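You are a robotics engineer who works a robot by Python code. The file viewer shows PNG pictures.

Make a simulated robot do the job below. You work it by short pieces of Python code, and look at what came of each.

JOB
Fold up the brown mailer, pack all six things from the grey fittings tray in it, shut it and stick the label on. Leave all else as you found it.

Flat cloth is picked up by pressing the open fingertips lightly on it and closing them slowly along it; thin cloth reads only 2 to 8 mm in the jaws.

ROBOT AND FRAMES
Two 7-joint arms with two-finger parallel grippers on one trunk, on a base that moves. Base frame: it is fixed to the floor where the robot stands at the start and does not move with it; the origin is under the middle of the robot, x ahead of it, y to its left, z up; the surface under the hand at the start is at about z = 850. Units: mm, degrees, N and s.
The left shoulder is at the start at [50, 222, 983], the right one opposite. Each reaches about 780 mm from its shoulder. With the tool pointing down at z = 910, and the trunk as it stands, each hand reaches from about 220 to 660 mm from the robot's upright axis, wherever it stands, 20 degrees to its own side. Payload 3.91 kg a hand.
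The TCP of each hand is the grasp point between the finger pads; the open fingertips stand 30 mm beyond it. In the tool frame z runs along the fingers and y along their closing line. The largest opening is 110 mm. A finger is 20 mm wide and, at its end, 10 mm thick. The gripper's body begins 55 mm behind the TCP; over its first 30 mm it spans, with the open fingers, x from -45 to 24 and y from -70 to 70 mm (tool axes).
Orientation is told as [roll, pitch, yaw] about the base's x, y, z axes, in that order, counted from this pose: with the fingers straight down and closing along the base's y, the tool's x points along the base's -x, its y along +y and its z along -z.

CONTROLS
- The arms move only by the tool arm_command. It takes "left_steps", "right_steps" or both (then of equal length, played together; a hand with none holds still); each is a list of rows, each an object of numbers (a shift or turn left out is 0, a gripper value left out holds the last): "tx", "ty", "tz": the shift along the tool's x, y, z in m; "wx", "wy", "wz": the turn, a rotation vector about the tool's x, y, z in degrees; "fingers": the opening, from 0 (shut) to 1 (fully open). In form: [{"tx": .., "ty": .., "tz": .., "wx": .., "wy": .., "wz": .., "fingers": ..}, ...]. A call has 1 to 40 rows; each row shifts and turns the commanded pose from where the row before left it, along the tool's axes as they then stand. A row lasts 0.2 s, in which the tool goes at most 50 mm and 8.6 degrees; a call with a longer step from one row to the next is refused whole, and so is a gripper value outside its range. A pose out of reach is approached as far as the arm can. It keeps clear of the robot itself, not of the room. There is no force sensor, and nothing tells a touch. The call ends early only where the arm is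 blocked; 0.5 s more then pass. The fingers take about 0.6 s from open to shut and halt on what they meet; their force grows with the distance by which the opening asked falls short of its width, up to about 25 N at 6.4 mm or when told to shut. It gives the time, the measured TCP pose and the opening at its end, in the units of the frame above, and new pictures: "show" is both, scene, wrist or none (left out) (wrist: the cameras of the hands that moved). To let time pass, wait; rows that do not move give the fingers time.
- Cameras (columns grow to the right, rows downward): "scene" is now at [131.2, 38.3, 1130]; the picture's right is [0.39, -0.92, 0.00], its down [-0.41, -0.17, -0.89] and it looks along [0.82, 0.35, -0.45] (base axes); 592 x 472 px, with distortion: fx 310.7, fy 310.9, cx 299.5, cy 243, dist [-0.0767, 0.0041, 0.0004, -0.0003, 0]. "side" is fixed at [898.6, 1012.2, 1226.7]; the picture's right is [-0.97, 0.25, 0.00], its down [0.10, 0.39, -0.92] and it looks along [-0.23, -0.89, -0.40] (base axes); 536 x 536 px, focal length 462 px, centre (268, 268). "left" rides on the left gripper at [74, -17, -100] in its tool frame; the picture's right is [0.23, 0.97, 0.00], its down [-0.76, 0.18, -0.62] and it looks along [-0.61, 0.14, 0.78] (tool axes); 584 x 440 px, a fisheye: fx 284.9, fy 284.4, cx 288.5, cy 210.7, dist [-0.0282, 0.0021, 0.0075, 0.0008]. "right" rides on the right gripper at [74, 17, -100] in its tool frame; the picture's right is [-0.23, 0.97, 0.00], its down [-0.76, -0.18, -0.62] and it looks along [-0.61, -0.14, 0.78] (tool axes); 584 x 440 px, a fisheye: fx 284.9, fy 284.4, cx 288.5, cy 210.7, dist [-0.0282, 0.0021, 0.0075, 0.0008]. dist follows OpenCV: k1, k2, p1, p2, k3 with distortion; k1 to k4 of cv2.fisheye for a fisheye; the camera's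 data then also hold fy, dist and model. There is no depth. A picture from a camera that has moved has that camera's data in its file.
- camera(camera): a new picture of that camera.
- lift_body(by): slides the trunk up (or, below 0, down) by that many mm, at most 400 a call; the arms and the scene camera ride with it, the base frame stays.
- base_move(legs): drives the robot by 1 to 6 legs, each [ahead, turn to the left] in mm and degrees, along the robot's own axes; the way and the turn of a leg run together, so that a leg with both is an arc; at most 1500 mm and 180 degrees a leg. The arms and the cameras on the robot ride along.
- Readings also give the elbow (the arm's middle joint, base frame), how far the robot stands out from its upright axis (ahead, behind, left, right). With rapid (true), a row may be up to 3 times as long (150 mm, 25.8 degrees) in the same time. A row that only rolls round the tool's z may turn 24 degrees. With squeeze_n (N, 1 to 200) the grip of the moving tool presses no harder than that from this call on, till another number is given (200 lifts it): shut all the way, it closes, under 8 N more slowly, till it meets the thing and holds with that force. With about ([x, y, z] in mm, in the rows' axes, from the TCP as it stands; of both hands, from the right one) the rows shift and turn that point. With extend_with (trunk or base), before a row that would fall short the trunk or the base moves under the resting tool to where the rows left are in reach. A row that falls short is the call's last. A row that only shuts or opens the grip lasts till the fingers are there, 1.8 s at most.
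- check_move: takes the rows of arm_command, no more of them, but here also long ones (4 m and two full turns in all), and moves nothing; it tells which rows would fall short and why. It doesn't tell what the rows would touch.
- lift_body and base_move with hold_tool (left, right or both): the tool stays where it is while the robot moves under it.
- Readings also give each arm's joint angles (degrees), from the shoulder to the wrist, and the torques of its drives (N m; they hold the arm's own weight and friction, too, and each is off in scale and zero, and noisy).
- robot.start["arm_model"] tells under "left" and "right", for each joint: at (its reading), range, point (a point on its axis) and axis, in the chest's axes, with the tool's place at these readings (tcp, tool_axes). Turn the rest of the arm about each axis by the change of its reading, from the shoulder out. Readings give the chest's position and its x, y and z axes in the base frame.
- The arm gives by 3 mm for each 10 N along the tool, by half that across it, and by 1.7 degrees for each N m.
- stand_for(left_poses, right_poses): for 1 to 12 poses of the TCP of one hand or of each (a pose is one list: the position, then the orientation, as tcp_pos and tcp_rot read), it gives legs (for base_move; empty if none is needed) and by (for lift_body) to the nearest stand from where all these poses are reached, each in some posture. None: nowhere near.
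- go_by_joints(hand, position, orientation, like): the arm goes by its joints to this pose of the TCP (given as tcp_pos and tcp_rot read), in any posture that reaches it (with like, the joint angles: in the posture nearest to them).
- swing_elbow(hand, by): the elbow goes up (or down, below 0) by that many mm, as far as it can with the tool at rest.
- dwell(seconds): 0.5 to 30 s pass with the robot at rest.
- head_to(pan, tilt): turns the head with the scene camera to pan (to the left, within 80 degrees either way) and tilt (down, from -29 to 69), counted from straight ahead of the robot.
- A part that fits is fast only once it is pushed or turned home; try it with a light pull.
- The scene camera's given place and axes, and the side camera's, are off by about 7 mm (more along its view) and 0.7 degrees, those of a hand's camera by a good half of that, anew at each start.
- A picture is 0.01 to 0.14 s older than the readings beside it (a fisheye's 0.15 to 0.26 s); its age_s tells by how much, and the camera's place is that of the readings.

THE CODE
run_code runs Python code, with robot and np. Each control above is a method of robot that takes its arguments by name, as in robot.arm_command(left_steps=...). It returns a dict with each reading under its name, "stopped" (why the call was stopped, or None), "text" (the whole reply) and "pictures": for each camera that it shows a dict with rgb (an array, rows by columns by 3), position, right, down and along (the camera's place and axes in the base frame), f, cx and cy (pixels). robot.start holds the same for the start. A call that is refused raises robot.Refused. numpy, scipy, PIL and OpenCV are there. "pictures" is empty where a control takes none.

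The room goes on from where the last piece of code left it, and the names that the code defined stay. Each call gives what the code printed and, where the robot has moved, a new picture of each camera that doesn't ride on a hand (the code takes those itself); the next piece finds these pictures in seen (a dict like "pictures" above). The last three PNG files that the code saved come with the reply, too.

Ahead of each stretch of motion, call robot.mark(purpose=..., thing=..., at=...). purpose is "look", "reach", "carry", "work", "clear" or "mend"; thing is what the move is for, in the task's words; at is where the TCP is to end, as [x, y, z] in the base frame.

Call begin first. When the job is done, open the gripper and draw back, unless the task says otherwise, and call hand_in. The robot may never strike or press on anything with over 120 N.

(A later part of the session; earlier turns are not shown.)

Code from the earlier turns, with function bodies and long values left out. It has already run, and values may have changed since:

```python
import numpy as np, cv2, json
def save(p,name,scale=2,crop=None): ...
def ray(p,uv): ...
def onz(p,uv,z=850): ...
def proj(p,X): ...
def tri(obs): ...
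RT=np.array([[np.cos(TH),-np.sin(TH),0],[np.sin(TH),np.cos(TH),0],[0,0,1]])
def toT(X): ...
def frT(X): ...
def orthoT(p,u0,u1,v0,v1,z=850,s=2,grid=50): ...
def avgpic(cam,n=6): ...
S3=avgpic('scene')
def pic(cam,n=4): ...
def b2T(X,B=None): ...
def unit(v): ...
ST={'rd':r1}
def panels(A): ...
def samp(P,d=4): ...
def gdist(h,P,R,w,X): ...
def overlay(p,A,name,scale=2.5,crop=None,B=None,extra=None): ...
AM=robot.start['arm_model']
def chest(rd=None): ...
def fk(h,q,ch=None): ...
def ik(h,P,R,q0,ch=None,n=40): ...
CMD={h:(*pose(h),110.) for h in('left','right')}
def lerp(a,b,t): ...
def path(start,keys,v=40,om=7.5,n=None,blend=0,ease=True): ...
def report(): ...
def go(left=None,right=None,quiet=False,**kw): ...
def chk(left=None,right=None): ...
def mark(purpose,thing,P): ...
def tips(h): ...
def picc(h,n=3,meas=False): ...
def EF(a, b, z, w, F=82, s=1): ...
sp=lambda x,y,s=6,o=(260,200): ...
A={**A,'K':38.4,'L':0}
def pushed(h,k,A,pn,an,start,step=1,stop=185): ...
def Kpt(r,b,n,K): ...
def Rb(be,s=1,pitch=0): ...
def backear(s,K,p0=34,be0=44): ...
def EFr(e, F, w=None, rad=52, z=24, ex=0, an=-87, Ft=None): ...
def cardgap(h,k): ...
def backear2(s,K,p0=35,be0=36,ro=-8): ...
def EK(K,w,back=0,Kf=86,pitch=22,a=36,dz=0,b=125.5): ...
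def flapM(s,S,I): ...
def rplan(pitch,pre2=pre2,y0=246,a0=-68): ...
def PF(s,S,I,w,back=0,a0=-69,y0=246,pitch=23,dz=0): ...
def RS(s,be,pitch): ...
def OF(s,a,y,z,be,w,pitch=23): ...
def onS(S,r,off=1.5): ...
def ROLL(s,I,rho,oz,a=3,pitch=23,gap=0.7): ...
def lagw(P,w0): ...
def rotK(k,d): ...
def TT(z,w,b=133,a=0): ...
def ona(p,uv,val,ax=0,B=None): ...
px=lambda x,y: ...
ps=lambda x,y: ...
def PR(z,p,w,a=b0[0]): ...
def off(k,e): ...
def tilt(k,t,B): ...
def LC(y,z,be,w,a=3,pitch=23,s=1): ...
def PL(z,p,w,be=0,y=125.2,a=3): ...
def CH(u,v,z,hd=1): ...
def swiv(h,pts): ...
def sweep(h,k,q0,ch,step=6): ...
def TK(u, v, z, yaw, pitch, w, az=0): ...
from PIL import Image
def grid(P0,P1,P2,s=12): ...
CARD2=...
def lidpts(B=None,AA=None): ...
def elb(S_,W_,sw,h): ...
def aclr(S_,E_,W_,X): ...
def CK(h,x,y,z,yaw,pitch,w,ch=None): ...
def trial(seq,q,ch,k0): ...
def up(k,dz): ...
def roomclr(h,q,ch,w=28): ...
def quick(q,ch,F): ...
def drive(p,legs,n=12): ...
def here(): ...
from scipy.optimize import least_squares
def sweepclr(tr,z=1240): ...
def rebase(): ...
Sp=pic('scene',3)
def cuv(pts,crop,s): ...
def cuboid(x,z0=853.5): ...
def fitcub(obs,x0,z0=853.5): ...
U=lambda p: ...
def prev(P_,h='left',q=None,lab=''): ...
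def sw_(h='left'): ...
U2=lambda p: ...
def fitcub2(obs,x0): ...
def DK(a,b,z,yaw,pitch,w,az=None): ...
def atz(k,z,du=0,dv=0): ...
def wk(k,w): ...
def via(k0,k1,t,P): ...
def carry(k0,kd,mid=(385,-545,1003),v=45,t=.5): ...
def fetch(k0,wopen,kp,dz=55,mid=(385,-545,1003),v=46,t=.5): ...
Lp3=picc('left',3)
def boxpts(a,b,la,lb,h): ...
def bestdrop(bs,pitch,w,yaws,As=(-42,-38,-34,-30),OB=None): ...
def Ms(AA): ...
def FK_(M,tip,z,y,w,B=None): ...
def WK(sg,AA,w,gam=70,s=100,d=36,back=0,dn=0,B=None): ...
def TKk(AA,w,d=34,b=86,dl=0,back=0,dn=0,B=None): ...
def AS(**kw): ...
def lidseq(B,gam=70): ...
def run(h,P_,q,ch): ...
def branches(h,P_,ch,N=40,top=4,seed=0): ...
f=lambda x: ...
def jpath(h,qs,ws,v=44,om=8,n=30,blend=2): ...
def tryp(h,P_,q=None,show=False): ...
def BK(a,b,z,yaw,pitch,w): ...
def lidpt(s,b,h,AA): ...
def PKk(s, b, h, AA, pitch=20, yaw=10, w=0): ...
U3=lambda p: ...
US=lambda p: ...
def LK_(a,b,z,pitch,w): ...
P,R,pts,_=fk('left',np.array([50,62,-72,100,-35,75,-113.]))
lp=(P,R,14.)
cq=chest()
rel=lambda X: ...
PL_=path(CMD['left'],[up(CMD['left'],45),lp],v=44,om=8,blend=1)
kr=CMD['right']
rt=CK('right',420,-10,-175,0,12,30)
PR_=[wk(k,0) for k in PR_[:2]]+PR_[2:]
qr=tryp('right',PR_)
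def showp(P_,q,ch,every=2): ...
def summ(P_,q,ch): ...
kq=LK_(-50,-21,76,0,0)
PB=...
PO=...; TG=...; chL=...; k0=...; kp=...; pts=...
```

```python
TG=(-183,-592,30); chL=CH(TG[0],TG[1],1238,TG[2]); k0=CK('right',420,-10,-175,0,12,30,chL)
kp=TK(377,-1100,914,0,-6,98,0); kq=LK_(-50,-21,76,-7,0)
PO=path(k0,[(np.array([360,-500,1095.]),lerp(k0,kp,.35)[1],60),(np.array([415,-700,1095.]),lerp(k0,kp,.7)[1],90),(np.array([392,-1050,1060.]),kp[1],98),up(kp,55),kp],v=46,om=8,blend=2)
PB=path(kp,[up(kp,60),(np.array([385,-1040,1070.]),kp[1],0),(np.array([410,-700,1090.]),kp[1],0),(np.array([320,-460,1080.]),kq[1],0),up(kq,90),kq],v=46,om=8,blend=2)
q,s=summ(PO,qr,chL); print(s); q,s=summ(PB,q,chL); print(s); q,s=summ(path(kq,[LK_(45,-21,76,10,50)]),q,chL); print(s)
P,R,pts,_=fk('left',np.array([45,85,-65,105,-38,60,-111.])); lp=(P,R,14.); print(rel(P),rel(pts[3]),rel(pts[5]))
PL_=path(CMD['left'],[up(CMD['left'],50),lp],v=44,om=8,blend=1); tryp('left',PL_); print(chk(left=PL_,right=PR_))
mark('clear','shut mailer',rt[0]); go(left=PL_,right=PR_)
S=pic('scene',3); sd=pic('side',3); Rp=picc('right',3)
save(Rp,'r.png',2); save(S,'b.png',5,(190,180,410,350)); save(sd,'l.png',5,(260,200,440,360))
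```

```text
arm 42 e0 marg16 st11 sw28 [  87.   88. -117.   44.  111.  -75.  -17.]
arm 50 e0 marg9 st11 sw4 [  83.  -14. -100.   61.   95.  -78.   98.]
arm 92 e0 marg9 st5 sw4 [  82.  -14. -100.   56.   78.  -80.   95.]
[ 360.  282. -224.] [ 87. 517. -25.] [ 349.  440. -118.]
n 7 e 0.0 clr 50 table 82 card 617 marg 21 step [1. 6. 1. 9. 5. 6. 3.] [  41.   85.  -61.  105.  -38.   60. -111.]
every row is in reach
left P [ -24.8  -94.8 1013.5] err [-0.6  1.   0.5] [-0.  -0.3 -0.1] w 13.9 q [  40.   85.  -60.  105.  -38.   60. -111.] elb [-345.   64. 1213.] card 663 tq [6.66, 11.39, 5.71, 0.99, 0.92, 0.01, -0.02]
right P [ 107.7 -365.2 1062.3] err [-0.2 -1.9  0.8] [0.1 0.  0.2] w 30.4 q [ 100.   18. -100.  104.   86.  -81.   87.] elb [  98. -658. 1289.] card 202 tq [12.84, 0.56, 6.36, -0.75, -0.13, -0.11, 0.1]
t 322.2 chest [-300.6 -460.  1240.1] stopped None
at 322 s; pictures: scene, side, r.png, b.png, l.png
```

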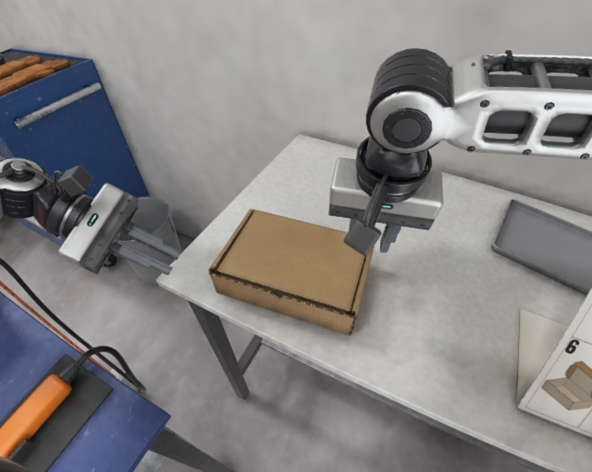

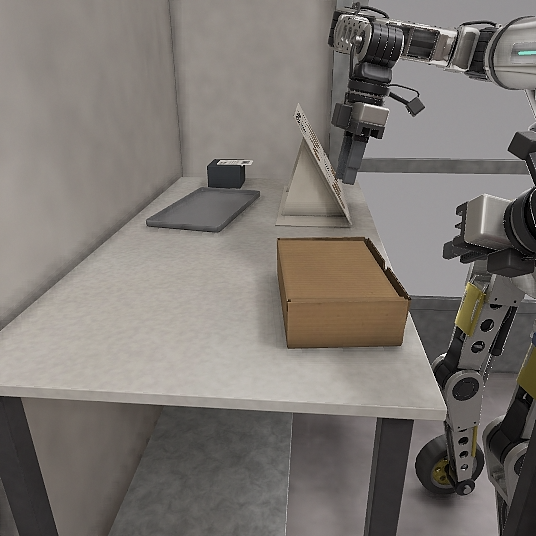

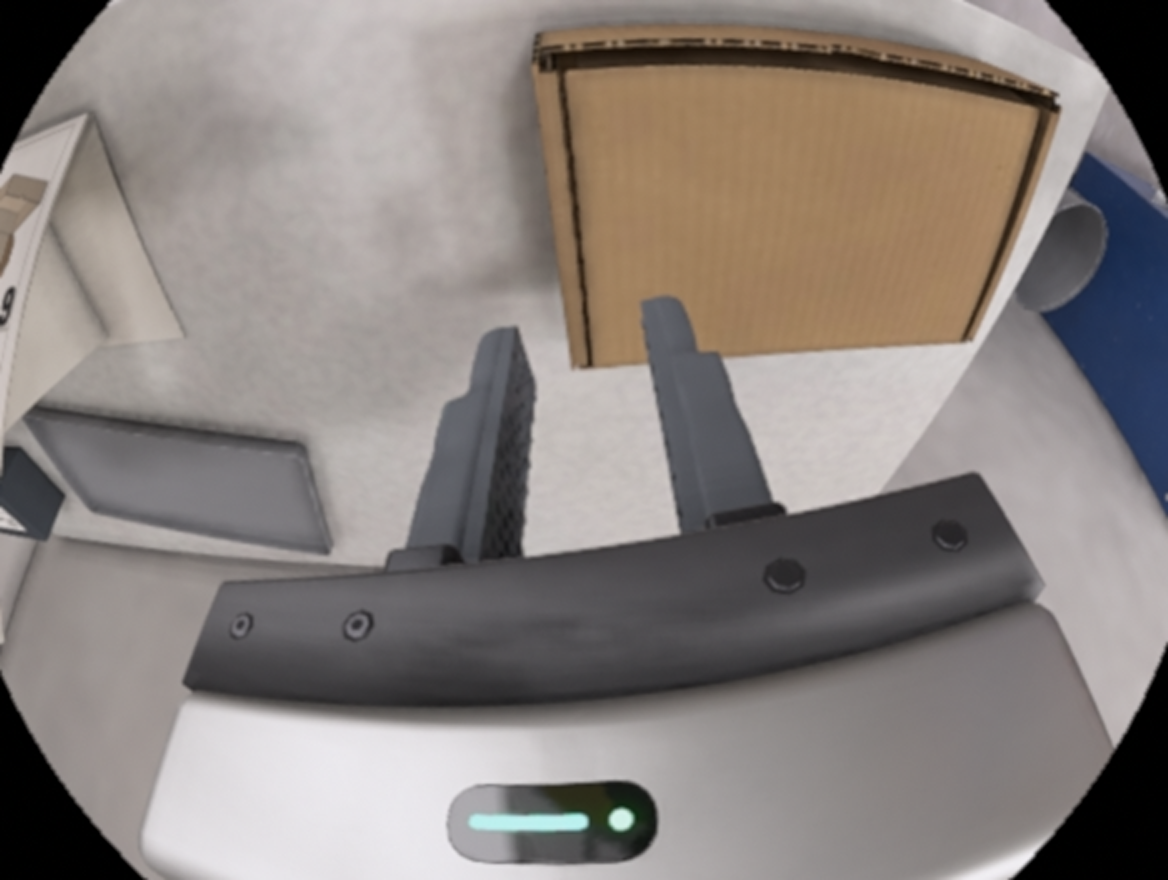

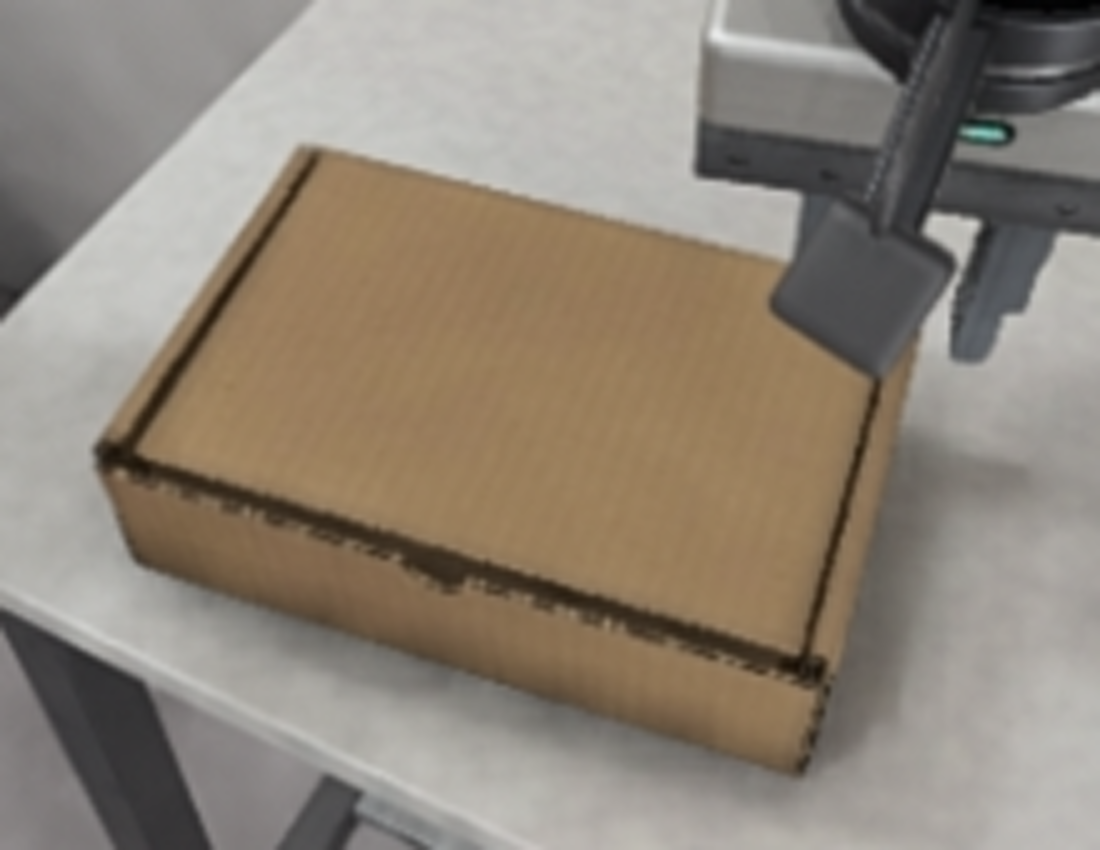

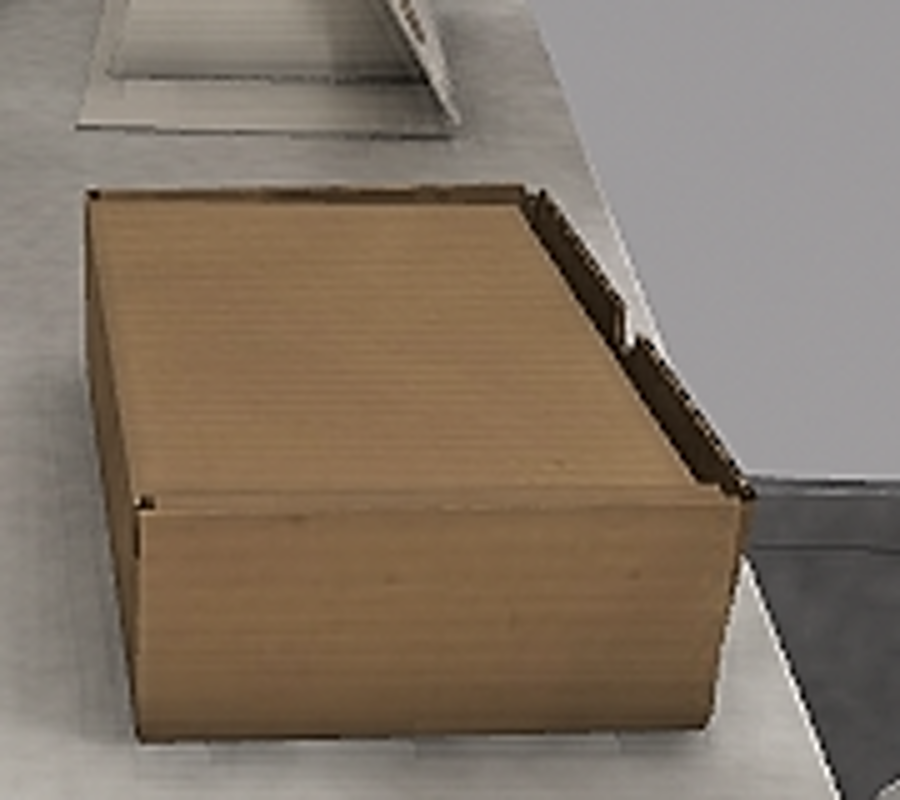

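```python
def cardim(p,v0=-1085,v1=-800,t0=0,t1=200,s=4):
    up_=unit(np.array([150,0,259.])); V,T_=np.meshgrid(np.arange(v1,v0,-1/s),np.arange(t1,t0,-1/s))
    X=np.array([61,0,861.])+T_[...,None]*up_+V[...,None]*np.array([0,1.,0]); uv=proj(p,frT(X.reshape(-1,3))).astype(np.float32)
    return cv2.remap(p['rgb'],uv[:,0].reshape(V.shape),uv[:,1].reshape(V.shape),cv2.INTER_CUBIC)
cands=[(n,p) for n,p in list(globals().items()) if isinstance(p,dict) and 'rgb' in p and 'position' in p]
X=frT(np.array([105,-1030,935.]))
for n,p in cands:
    uv=proj(p,X)[0]; d=np.linalg.norm(X-p['position'])
    if (X-p['position'])@p['along']>0 and 0<uv[0]<p['rgb'].shape[1] and 0<uv[1]<p['rgb'].shape[0] and d<700 and toT(p['position'])[0]<60: print(n,round(d),uv.round(),end='; ')
Image.fromarray(cardim(S3)).save('a.png'); Image.fromarray(cardim(Sp)).save('b.png')
p0=here()
f=lambda x:[[-70,48],[x[0],0],[45,TG[2]-p0[2]-48],[x[1],0]]
r=least_squares(lambda x:np.array(drive(p0,f(x))[-1][:2])-TG[:2],[-250,200]); legsL=[[round(float(a),1),round(float(b),1)] for a,b in f(r.x)]; tr=drive(p0,legsL); print(legsL,tr[-1],sweepclr(tr))
print(max(fk('left',ST['rd']['left_joint angles'],CH(u,v,1238,h))[2][5][1] for u,v,h in tr), min(t[0] for t in tr))
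```

```text
S1 444 [505. 304.]; S3 567 [465. 341.]; rw 577 [ 73. 114.]; [[-70.0, 48.0], [-325.0, 0.0], [45.0, -32.7], [334.1, 0.0]] (np.float64(-182.81864006745263), np.float64(-592.2484194676194), np.float64(29.95261278334899)) {'rear': -432, 'thigh': -41, 'knee': -247, 'wall': 327, 'card': 114, 'lid': 79}
88.24533603534837 -502.9638041351918
at 322 s; pictures: a.png, b.png
```

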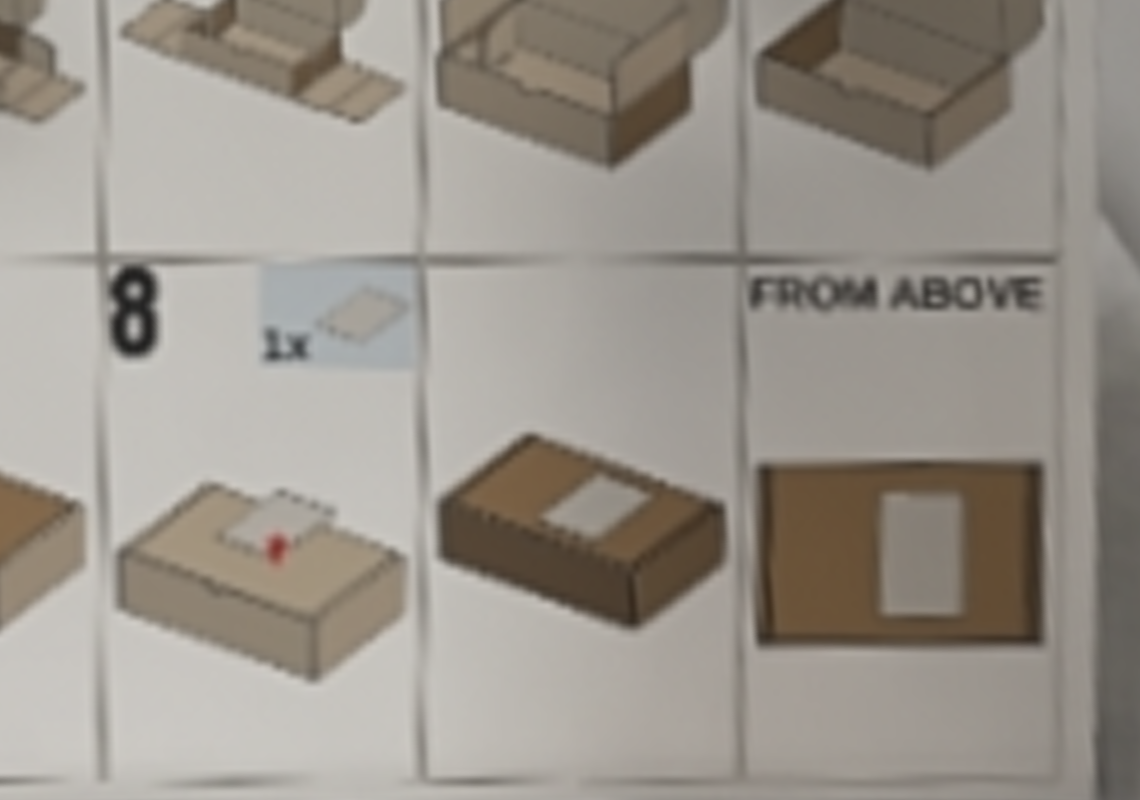

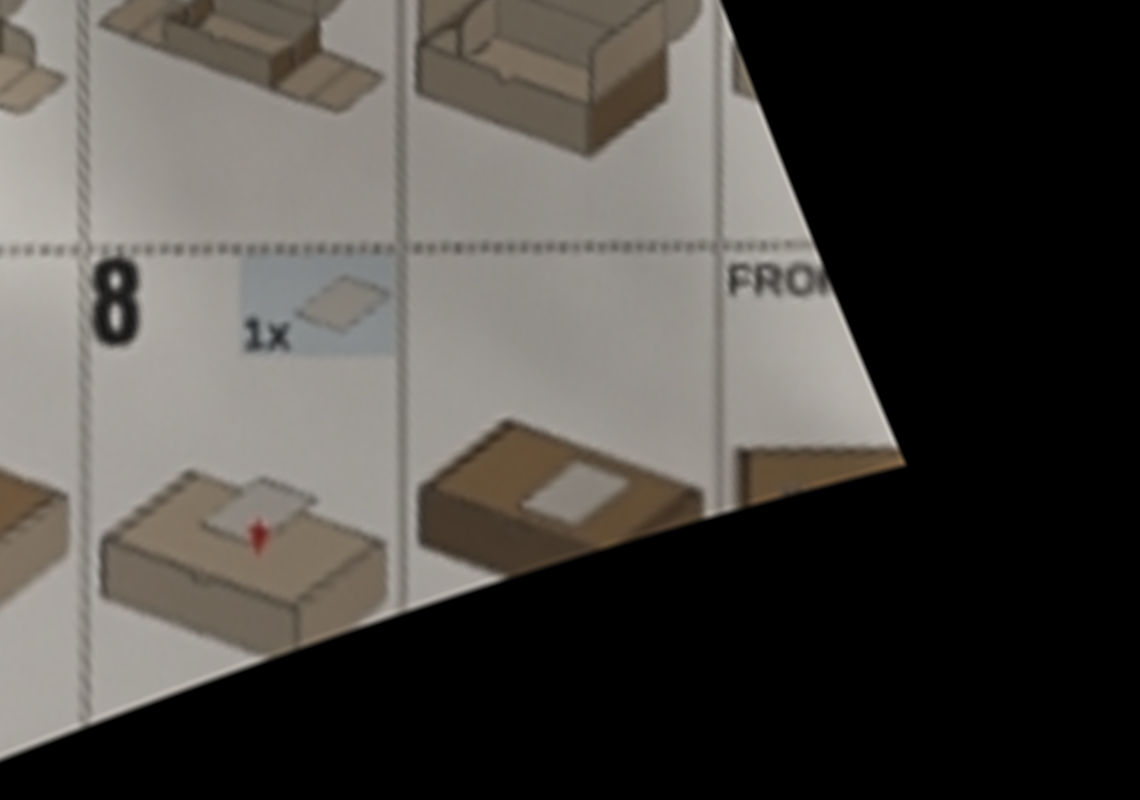

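```python
f=lambda x:[[-60,64],[x[0],0],[40,TG[2]-p0[2]-64],[x[1],0]]
r=least_squares(lambda x:np.array(drive(p0,f(x))[-1][:2])-TG[:2],[-250,200]); legsL=[[round(float(a),1),round(float(b),1)] for a,b in f(r.x)]; tr=drive(p0,legsL); print(legsL,tr[-1],sweepclr(tr))
wv=max(max(fk('left',ST['rd']['left_joint angles'],CH(u,v,1238,h))[2][j][1] for j in(3,5)) for u,v,h in tr); print(wv,min(t[0] for t in tr))
if wv<130:
    mark('reach','label on its dispenser (drive to where the right arm reaches it)',k0[0])
    rd=robot.base_move(legs=legsL); ST['rd']=rd; rebase(); report(); print(here())
    PO=path(CMD['right'],[(np.array([360,-500,1095.]),lerp(k0,kp,.35)[1],60),(np.array([415,-700,1095.]),lerp(k0,kp,.7)[1],90),(np.array([392,-1050,1060.]),kp[1],98),up(kp,55),kp],v=46,om=8,blend=2)
    q=showp(PO,np.array(ST['rd']['right_joint angles']),None); q,s=summ(PB,q,None); print(s); print(chk(right=PO))
```

```text
[[-60.0, 64.0], [-230.1, 0.0], [40.0, -48.7], [207.0, 0.0]] (np.float64(-182.93657516641724), np.float64(-592.1567287582363), np.float64(29.95261278334897)) {'rear': -439, 'thigh': -41, 'knee': -245, 'wall': 390, 'card': 114, 'lid': 79}
92.54367982935463 -384.9332627872118
left P [ -10.6 -169.2 1012.8] err [0. 0. 0.] [0. 0. 0.] w 13.9 q [  40.   85.  -60.  105.  -38.   60. -111.] elb [-368. -101. 1211.] card 540 tq [6.91, 10.62, 5.33, 1.05, 0.92, 0.13, -0.03]
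right P [ 187.5 -393.3 1060.7] err [0. 0. 0.] [0. 0. 0.] w 30.4 q [ 100.   18. -100.  104.   86.  -81.   87.] elb [ 249. -681. 1287.] card 158 tq [12.68, 0.84, 6.42, -0.4, -0.03, -0.14, 0.07]
t 329.9 chest [-183.6 -589.4 1240.4] stopped None
(np.float64(-183.58809288663463), np.float64(-589.3894655915122), np.float64(29.49735865418825))
0 [ 206. -405. 1064.] [ 100.   21. -100.  104.   87.  -81.   84.] e 0 sw 11 arm 113 grip 169 wall 466
2 [ 280. -450. 1079.] [101.  32. -99.  99.  91. -82.  72.] e 0 sw 9 arm 113 grip 143 wall 411
4 [ 343. -509. 1090.] [ 102.   41. -100.   93.   95.  -84.   62.] e 0 sw 8 arm 112 grip 113 wall 363
6 [ 384. -586. 1095.] [ 104.   51. -101.   91.   97.  -87.   53.] e 0 sw 6 arm 111 grip 91 wall 311
8 [ 401. -672. 1093.] [ 106.   62. -103.   90.   97.  -90.   46.] e 0 sw 4 arm 106 grip 95 wall 257
10 [ 407. -760. 1088.] [ 108.   73. -105.   89.   97.  -92.   37.] e 0 sw 2 arm 95 grip 102 wall 211
12 [ 405. -847. 1080.] [ 110.   83. -106.   86.   94.  -95.   27.] e 0 sw -1 arm 91 grip 101 wall 177
14 [ 399. -935. 1071.] [ 110.   90. -106.   79.   91.  -98.   16.] e 0 sw -3 arm 91 grip 95 wall 156
16 [  393. -1021.  1055.] [ 108.   93. -106.   66.   89.  -97.    2.] e 0 sw -2 arm 83 grip 86 wall 149
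18 [  383. -1090.  1008.] [ 100.   91. -111.   50.   95.  -88.  -12.] e 0 sw 9 arm 67 grip 72 wall 152
20 [  380. -1100.   944.] [  84.   86. -115.   43.  112.  -75.  -18.] e 0 sw 29 arm 43 grip 79 wall 166
arm 51 e0 marg9 st11 sw3 [  82.  -14. -100.   62.   94.  -78.   97.]
every row is in reach
at 330 s; pictures: scene, side
```

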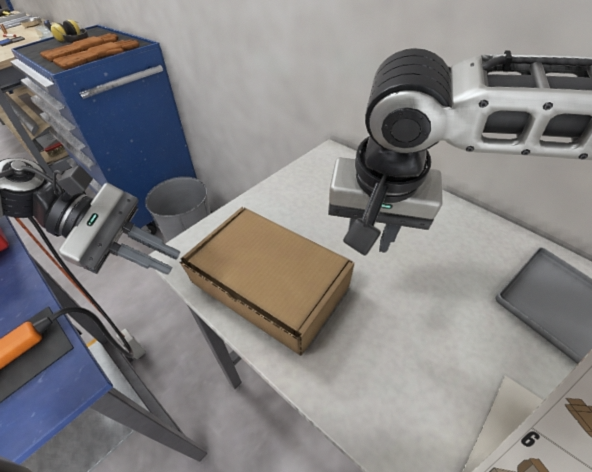

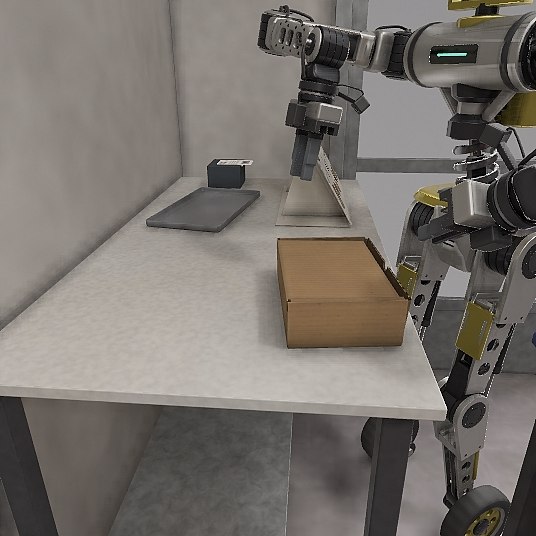

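```python
mark('reach','label on its dispenser',kp[0]); go(right=PO[:19])
q=np.array(ST['rd']['right_joint angles']); pts=fk('right',q)[2]; print(sw_('right'),aclr(pts[1],pts[3],pts[5],CARD2)); showp(PO[19:],q,None,1)
Rp=picc('right',3); Rl1=Rp; save(Rp,'r.png',2)
im=orthoT(Rp,340,530,-1190,-1020,z=920.3,s=5,grid=10); Image.fromarray(im).save('a.png')
```

```text
left P [ -12.1 -168.4 1012.6] err [-1.4  0.8 -0.2] [ 0.1 -0.2  0.1] w 13.9 q [  40.   85.  -60.  105.  -38.   60. -111.] elb [-362.  -95. 1211.] card 540 tq [6.76, 10.47, 5.48, 1.07, 0.92, 0.04, 0.01]
right P [  378.1 -1089.2  1009.3] err [-4.5  0.8  1.4] [-0.  -0.3 -0.3] w 98.2 q [  93.   93. -102.   52.   94.  -88.  -11.] elb [  122. -1020.  1232.] card 101 tq [3.98, 0.5, 4.73, -0.1, 0.01, -0.21, 0.11]
t 334.5 chest [-186.2 -590.1 1237.1] stopped None
8 64.66589441952688
0 [  380. -1100.   966.] [  86.   88. -109.   44.  105.  -80.  -16.] e 0 sw 21 arm 49 grip 74 wall 160
1 [  380. -1100.   944.] [  80.   86. -110.   42.  111.  -76.  -18.] e 0 sw 28 arm 40 grip 79 wall 166
at 335 s; pictures: scene, side, r.png, a.png
```

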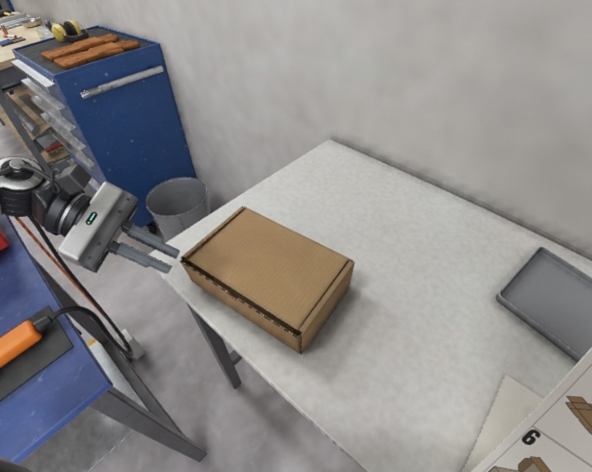

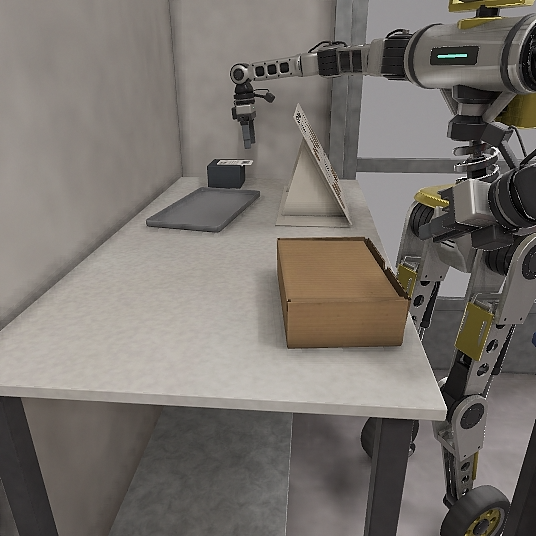

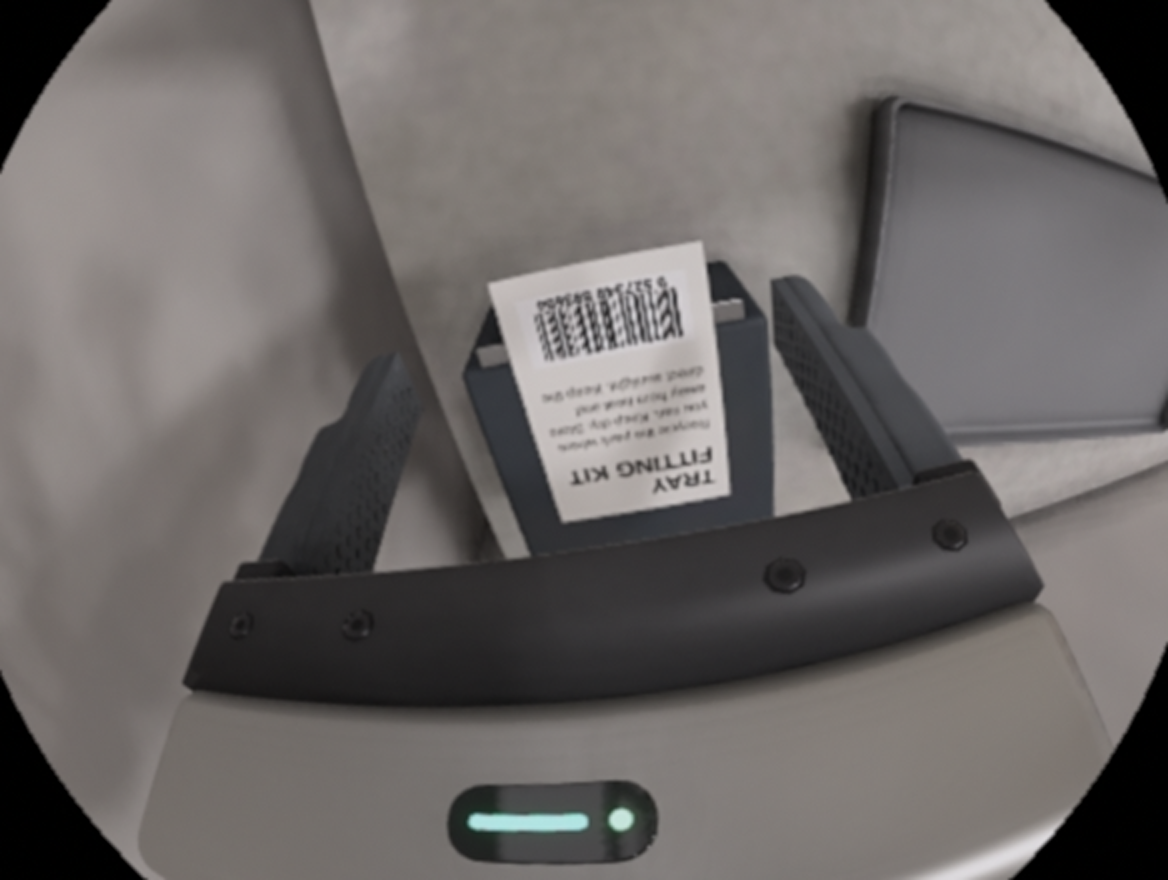

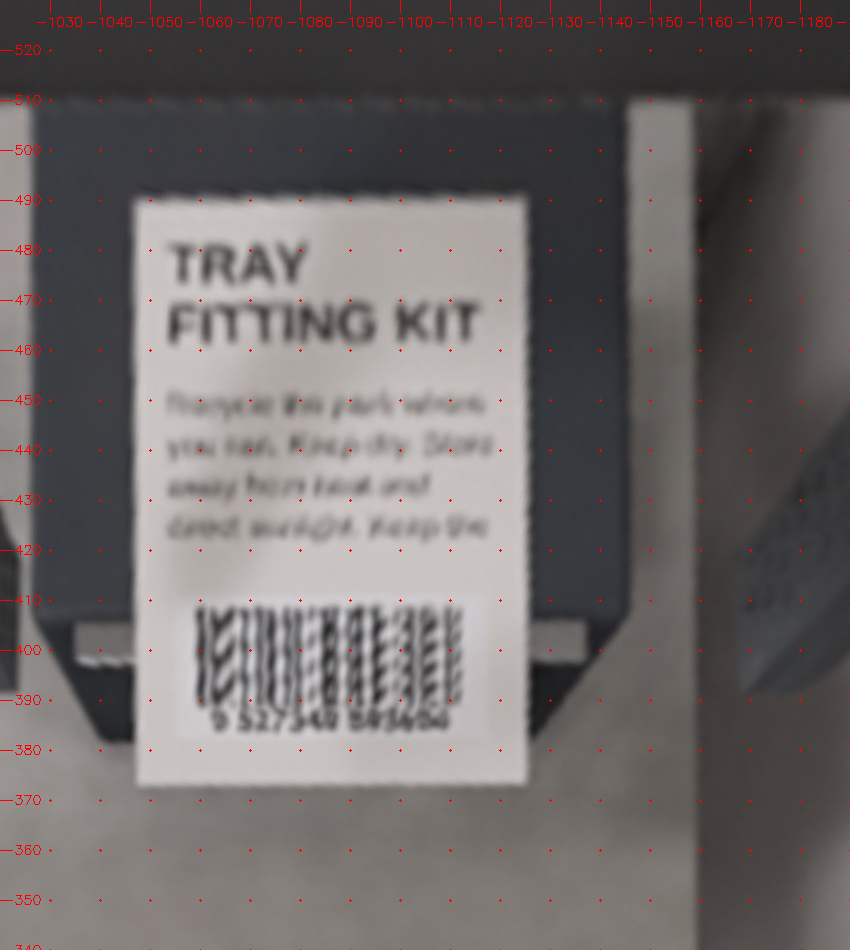

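```python
Rl1=picc('right',4,meas=True); print(toT(Rl1['position']).round(1),toT(Lp3['position']).round(1))
RC={'FL':(702,241),'FR':(489,283),'BR':(562,523),'BL':(731,494)}; L3={'FL':(360,90),'FR':(103,178),'BR':(352,780),'BL':(627,795)}
for n in RC:
    X,e=tri([(Rl1,U2(RC[n])),(Lp3,U3(L3[n]))]); print(n,toT(X).round(1),e)
X,e=tri([(Rl1,U2((723,260))),(Lp3,U3((818,100)))]); print('disp bottom FL',toT(X).round(1),e)
X,e=tri([(Rl1,U2((766,318))),(Lp3,U3((535,300)))]); print('disp top FL',toT(X).round(1),e)
X,e=tri([(Rl1,U2((886,96))),(Lp3,U2((345,65)))]); print('tray corner',toT(X).round(1),e)
for z in(920,924,928): print(z,toT(onz(Rl1,U2([RC[n] for n in RC]),z)).round(1).tolist())
print(toT(onz(Rl1,U2([(723,260)]),850)).round(1))
Rr=avgpic('right',1); print(toT(Rr['position']).round(1),toT(onz(Rr,U2([RC[n] for n in RC]),922)).round(1).tolist())
save(Rl1,'r.png',6,(220,105,410,280))
```

```text
[  312.8 -1074.3  1115.5] [ 334.2 -816.5 1103.4]
FL [  366.1 -1047.4   929.5] [array([-0.2, -1.4]), array([0., 1.])]
FR [  366.2 -1121.3   930.7] [array([-0.1, -0.6]), array([0. , 0.4])]
BR [  479.1 -1122.7   930.5] [array([-0. , -0.1]), array([-0. ,  0.1])]
BL [  479.8 -1047.1   929. ] [array([-0. , -0.3]), array([-0. ,  0.2])]
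disp bottom FL [  399.3 -1028.    855.8] [array([-0.1, -0.6]), array([-0. ,  0.5])]
disp top FL [  400.3 -1027.    926.7] [array([-0.1, -0.8]), array([-0. ,  0.6])]
tray corner [ 325.8 -938.5  865.8] [array([-0. , -0.1]), array([0. , 0.1])]
920 [[369.9, -1046.0, 920.0], [369.7, -1124.1, 920.0], [488.7, -1125.5, 920.0], [488.2, -1045.8, 920.0]]
924 [[368.8, -1046.6, 924.0], [368.5, -1123.1, 924.0], [485.1, -1124.4, 924.0], [484.6, -1046.4, 924.0]]
928 [[367.6, -1047.2, 928.0], [367.3, -1122.1, 928.0], [481.5, -1123.4, 928.0], [481.0, -1047.0, 928.0]]
[[  401.8 -1026.9   850. ]]
[  314.8 -1071.7  1115.8] [[372.0, -1045.0, 922.0], [370.8, -1122.4, 922.0], [489.0, -1125.2, 922.0], [489.3, -1046.2, 922.0]]
at 335 s; pictures: r.png
```

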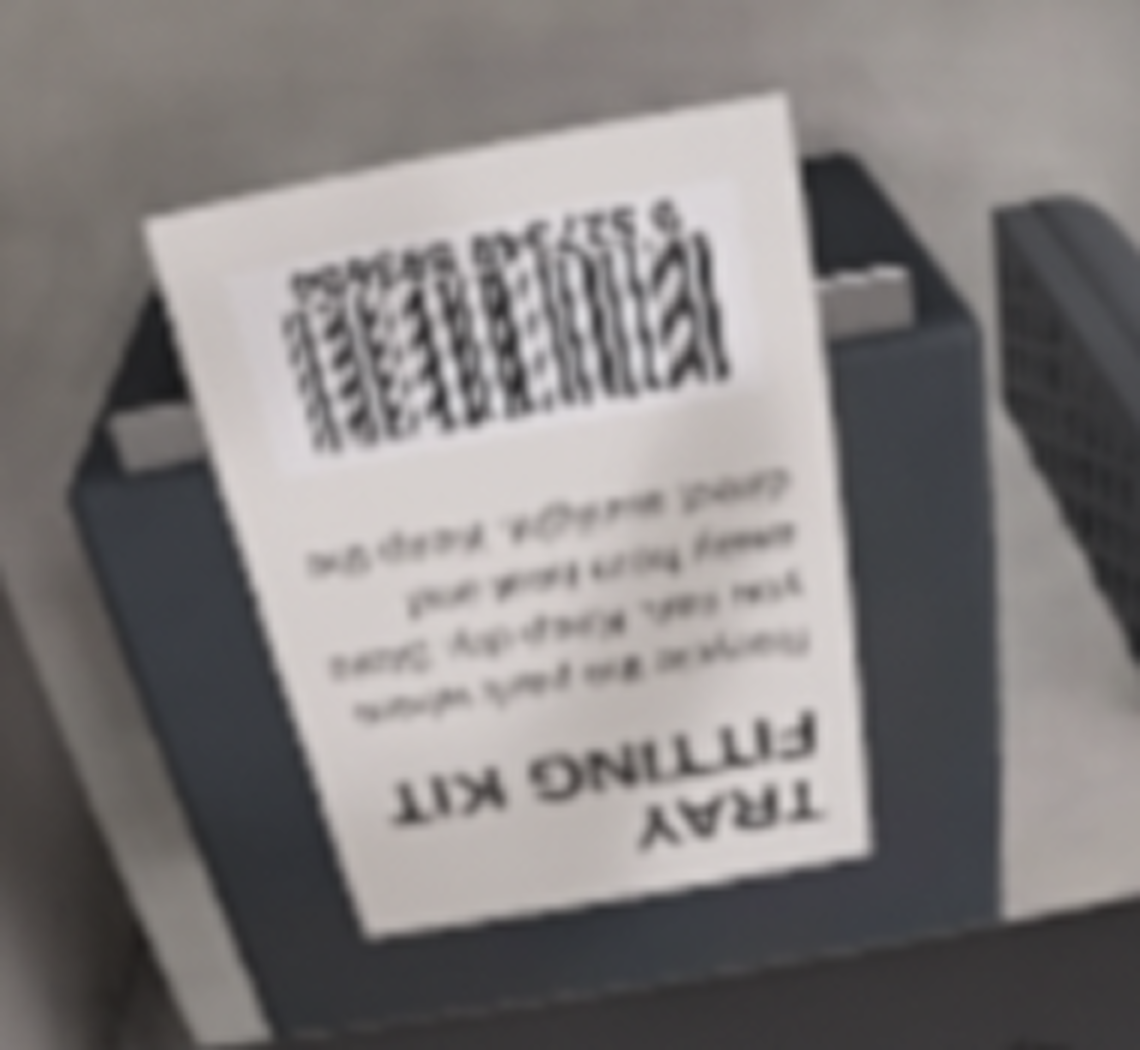

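```python
o=toT(sd['position'])
for nm,uv,v in[('FL',US((327,340)),-1047),('BL',US((188,336)),-1047),('FR',US((335,321)),-1123),('bottom',US((290,432)),-1027)]:
    r=ray(sd,uv)[0]@RT; print(nm,(o+r*(v-o[1])/r[1]).round(1))
kp=TK(378.5+3,-1085.5,944,0,-6,94,0)
go(right=path(CMD['right'],[kp],v=24)+[kp]); q=np.array(ST['rd']['right_joint angles']); pts=fk('right',q)[2]; print(sw_('right'),aclr(pts[1],pts[3],pts[5],CARD2))
Rl2=picc('right',4,meas=True); save(Rl2,'r.png',4,(170,70,470,300))
```

```text
FL [  362.9 -1047.    920.8]
BL [  477.8 -1047.    922.3]
FR [  365.4 -1123.    921.7]
bottom [  392.3 -1027.    849. ]
left P [ -12.1 -168.4 1012.5] err [-1.4  0.8 -0.3] [ 0.1 -0.2  0.1] w 13.9 q [  40.   85.  -60.  105.  -38.   60. -111.] elb [-362.  -95. 1211.] card 540 tq [6.63, 10.53, 5.68, 0.92, 0.93, 0.05, -0.02]
right P [  381.  -1087.    975.8] err [-3.6 -1.5  2. ] [-0.  -0.3 -0.3] w 94.4 q [  88.   90. -107.   50.  101.  -82.  -11.] elb [  130. -1007.  1230.] card 88 tq [3.78, 0.68, 4.42, -1.22, 0.07, -0.26, 0.08]
t 335.7 chest [-186.1 -590.  1237.1] stopped None
17 52.257005440478935
at 336 s; pictures: scene, side, r.png
```

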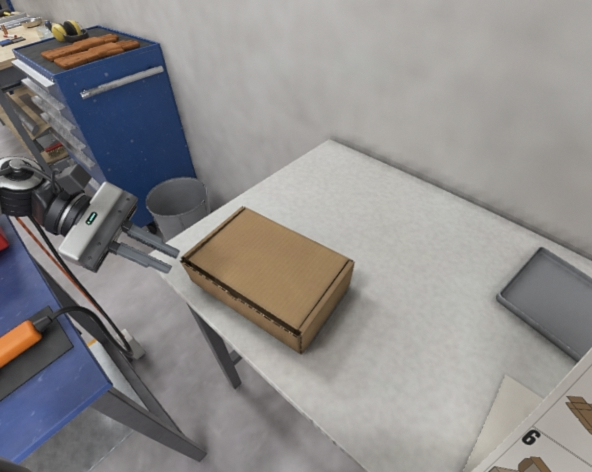

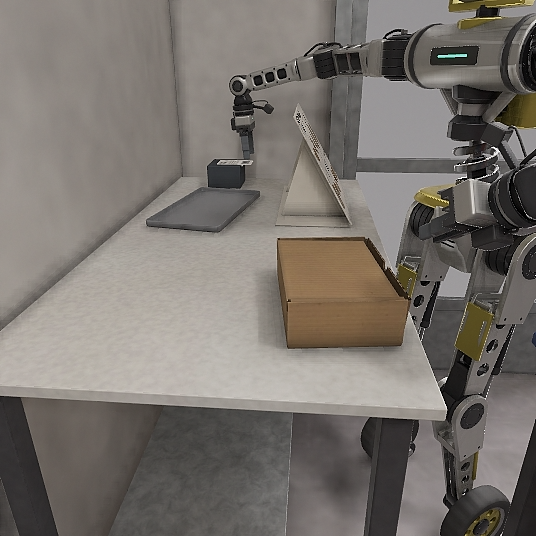

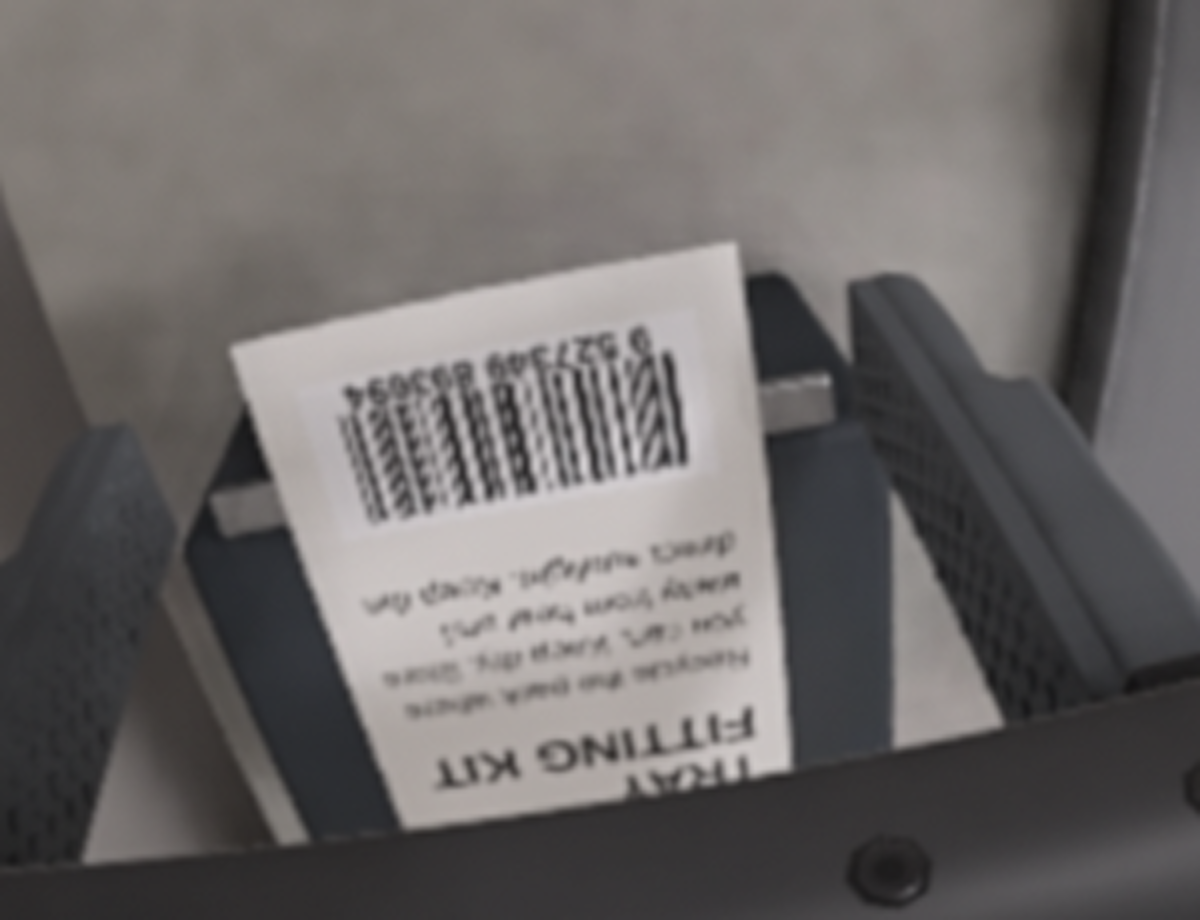

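```python
U4=lambda p:cuv(p,(170,70),4); U6=lambda p:cuv(p,(220,105),6)
for z in(918,921,924,927,930):
    a=toT(onz(Rl1,U6([(787,91),(143,220),(908,267),(108,412)]),z)); b=toT(onz(Rl2,U4([(737,241),(229,347),(830,373),(210,490)]),z))
    print(z,'w1',np.linalg.norm(a[0]-a[1]).round(2),'w2',np.linalg.norm(b[0]-b[1]).round(2),'plate',np.linalg.norm(a[2]-a[3]).round(1),np.linalg.norm(b[2]-b[3]).round(1),a[:,:2].round(1).tolist(),b[:,:2].round(1).tolist())
T_=tips('right'); print(T_.round(1))
im=overlay(Rl2,None,None,4,(170,70,470,300),extra=T_); Image.fromarray(im).save('a.png')
sd5=pic('side',4); im=overlay(sd5,None,None,12,(205,125,275,195),extra=T_); Image.fromarray(im).save('b.png')
```

```text
918 w1 79.53 w2 80.23 plate 103.8 104.1 [[370.1, -1045.7], [370.1, -1125.2], [395.4, -1033.5], [394.3, -1137.3]] [[370.0, -1047.4], [370.4, -1127.6], [394.5, -1035.0], [394.4, -1139.2]]
921 w1 78.33 w2 78.76 plate 102.2 102.2 [[369.3, -1046.1], [369.2, -1124.5], [394.2, -1034.1], [393.1, -1136.3]] [[369.0, -1047.8], [369.4, -1126.6], [393.1, -1035.7], [393.0, -1137.9]]
924 w1 77.12 w2 77.3 plate 100.6 100.3 [[368.4, -1046.6], [368.4, -1123.7], [392.9, -1034.7], [391.8, -1135.4]] [[368.0, -1048.3], [368.4, -1125.6], [391.7, -1036.4], [391.6, -1136.7]]
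927 w1 75.91 w2 75.83 plate 99.1 98.4 [[367.5, -1047.0], [367.5, -1122.9], [391.7, -1035.3], [390.6, -1134.4]] [[367.0, -1048.7], [367.4, -1124.5], [390.2, -1037.0], [390.1, -1135.5]]
930 w1 74.7 w2 74.36 plate 97.5 96.5 [[366.7, -1047.4], [366.6, -1122.1], [390.4, -1036.0], [389.4, -1133.4]] [[366.0, -1049.2], [366.4, -1123.5], [388.8, -1037.7], [388.7, -1134.2]]
[[  387.7 -1135.9   945. ]
 [  367.8 -1135.8   946.9]
 [  367.8 -1144.8   946.9]
 [  387.7 -1144.9   945. ]
 [  388.2 -1038.2   945. ]
 [  368.3 -1038.1   946.9]
 [  368.4 -1029.1   946.9]
 [  388.3 -1029.2   945. ]]
at 336 s; pictures: a.png, b.png
```

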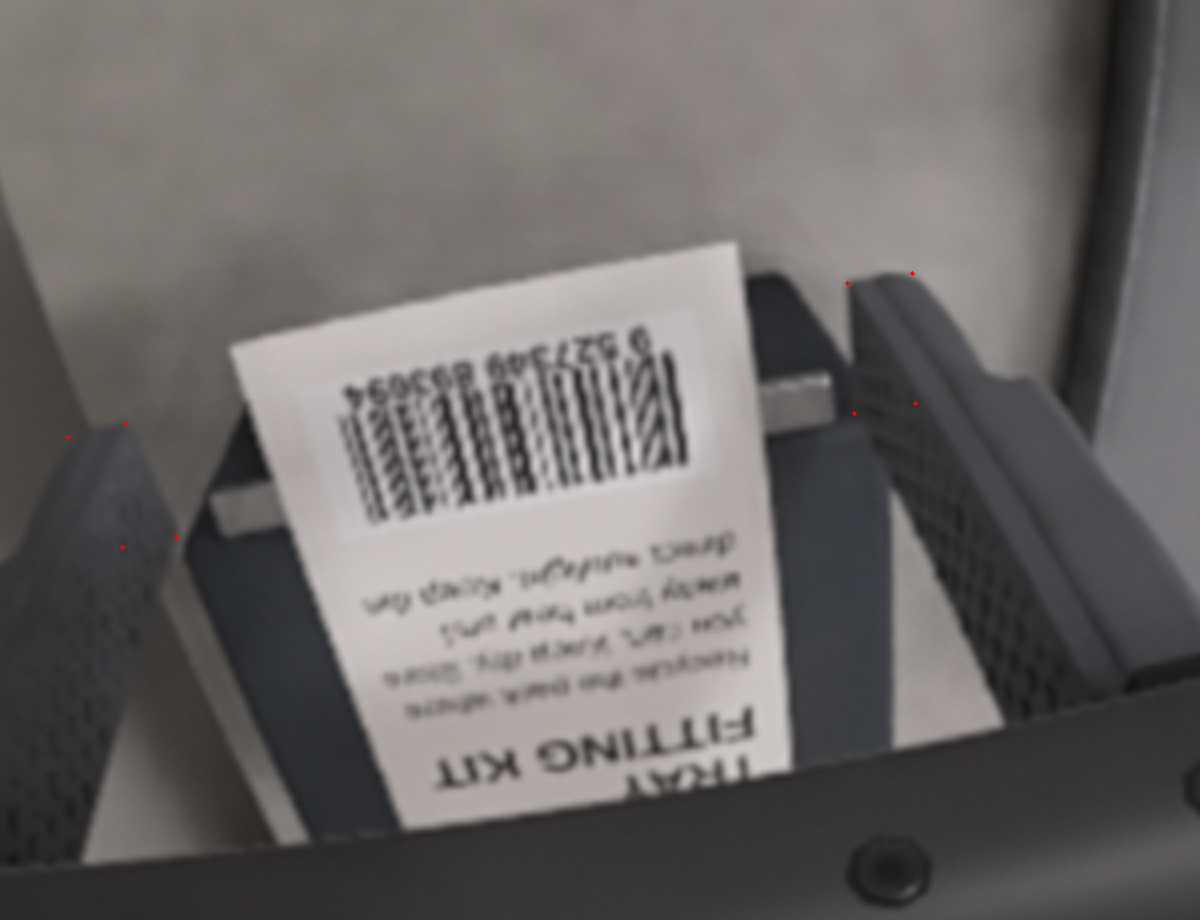

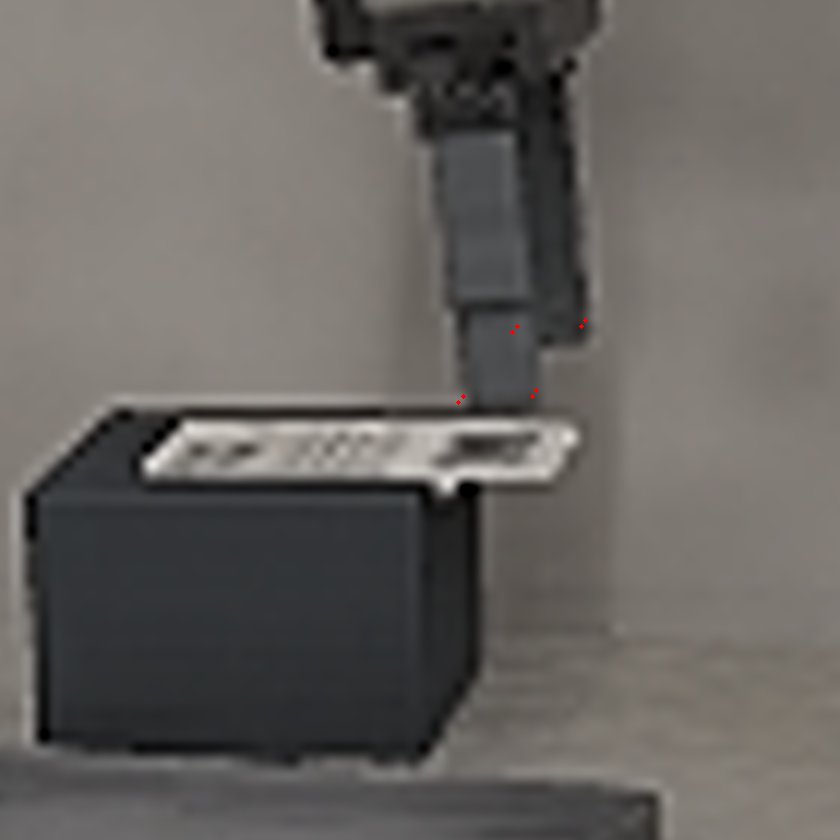

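```python
kp=TK(380.8,-1085.3,916.5,0,-6,88,0)
go(right=path(CMD['right'],[kp],v=18)+[kp]); q=np.array(ST['rd']['right_joint angles']); pts=fk('right',q)[2]; print(sw_('right'),aclr(pts[1],pts[3],pts[5],CARD2)); print(tips('right')[[0,1,4,5]].round(1))
Rl3=picc('right',3,meas=True); save(Rl3,'a.png',4,(170,70,470,300))
```

```text
left P [ -12.  -168.4 1012.5] err [-1.3  0.8 -0.3] [ 0.1 -0.2  0.1] w 13.9 q [  40.   85.  -60.  105.  -38.   60. -111.] elb [-362.  -95. 1211.] card 540 tq [6.58, 10.69, 5.51, 0.86, 0.94, 0.04, -0.02]
right P [  380.6 -1085.8   949. ] err [-3.3 -0.5  2.7] [-0.  -0.3 -0.3] w 88.5 q [  84.   88. -110.   48.  106.  -76.  -13.] elb [  137. -1006.  1230.] card 78 tq [3.98, 2.85, 4.09, -1.27, 0.12, -0.18, 0.04]
t 336.7 chest [-186.1 -590.  1237.1] stopped None
24 41.53839995203444
[[  387.3 -1131.8   918.2]
 [  367.4 -1131.7   920.1]
 [  387.8 -1040.    918.2]
 [  367.9 -1039.9   920.1]]
at 337 s; pictures: scene, side, a.png
```

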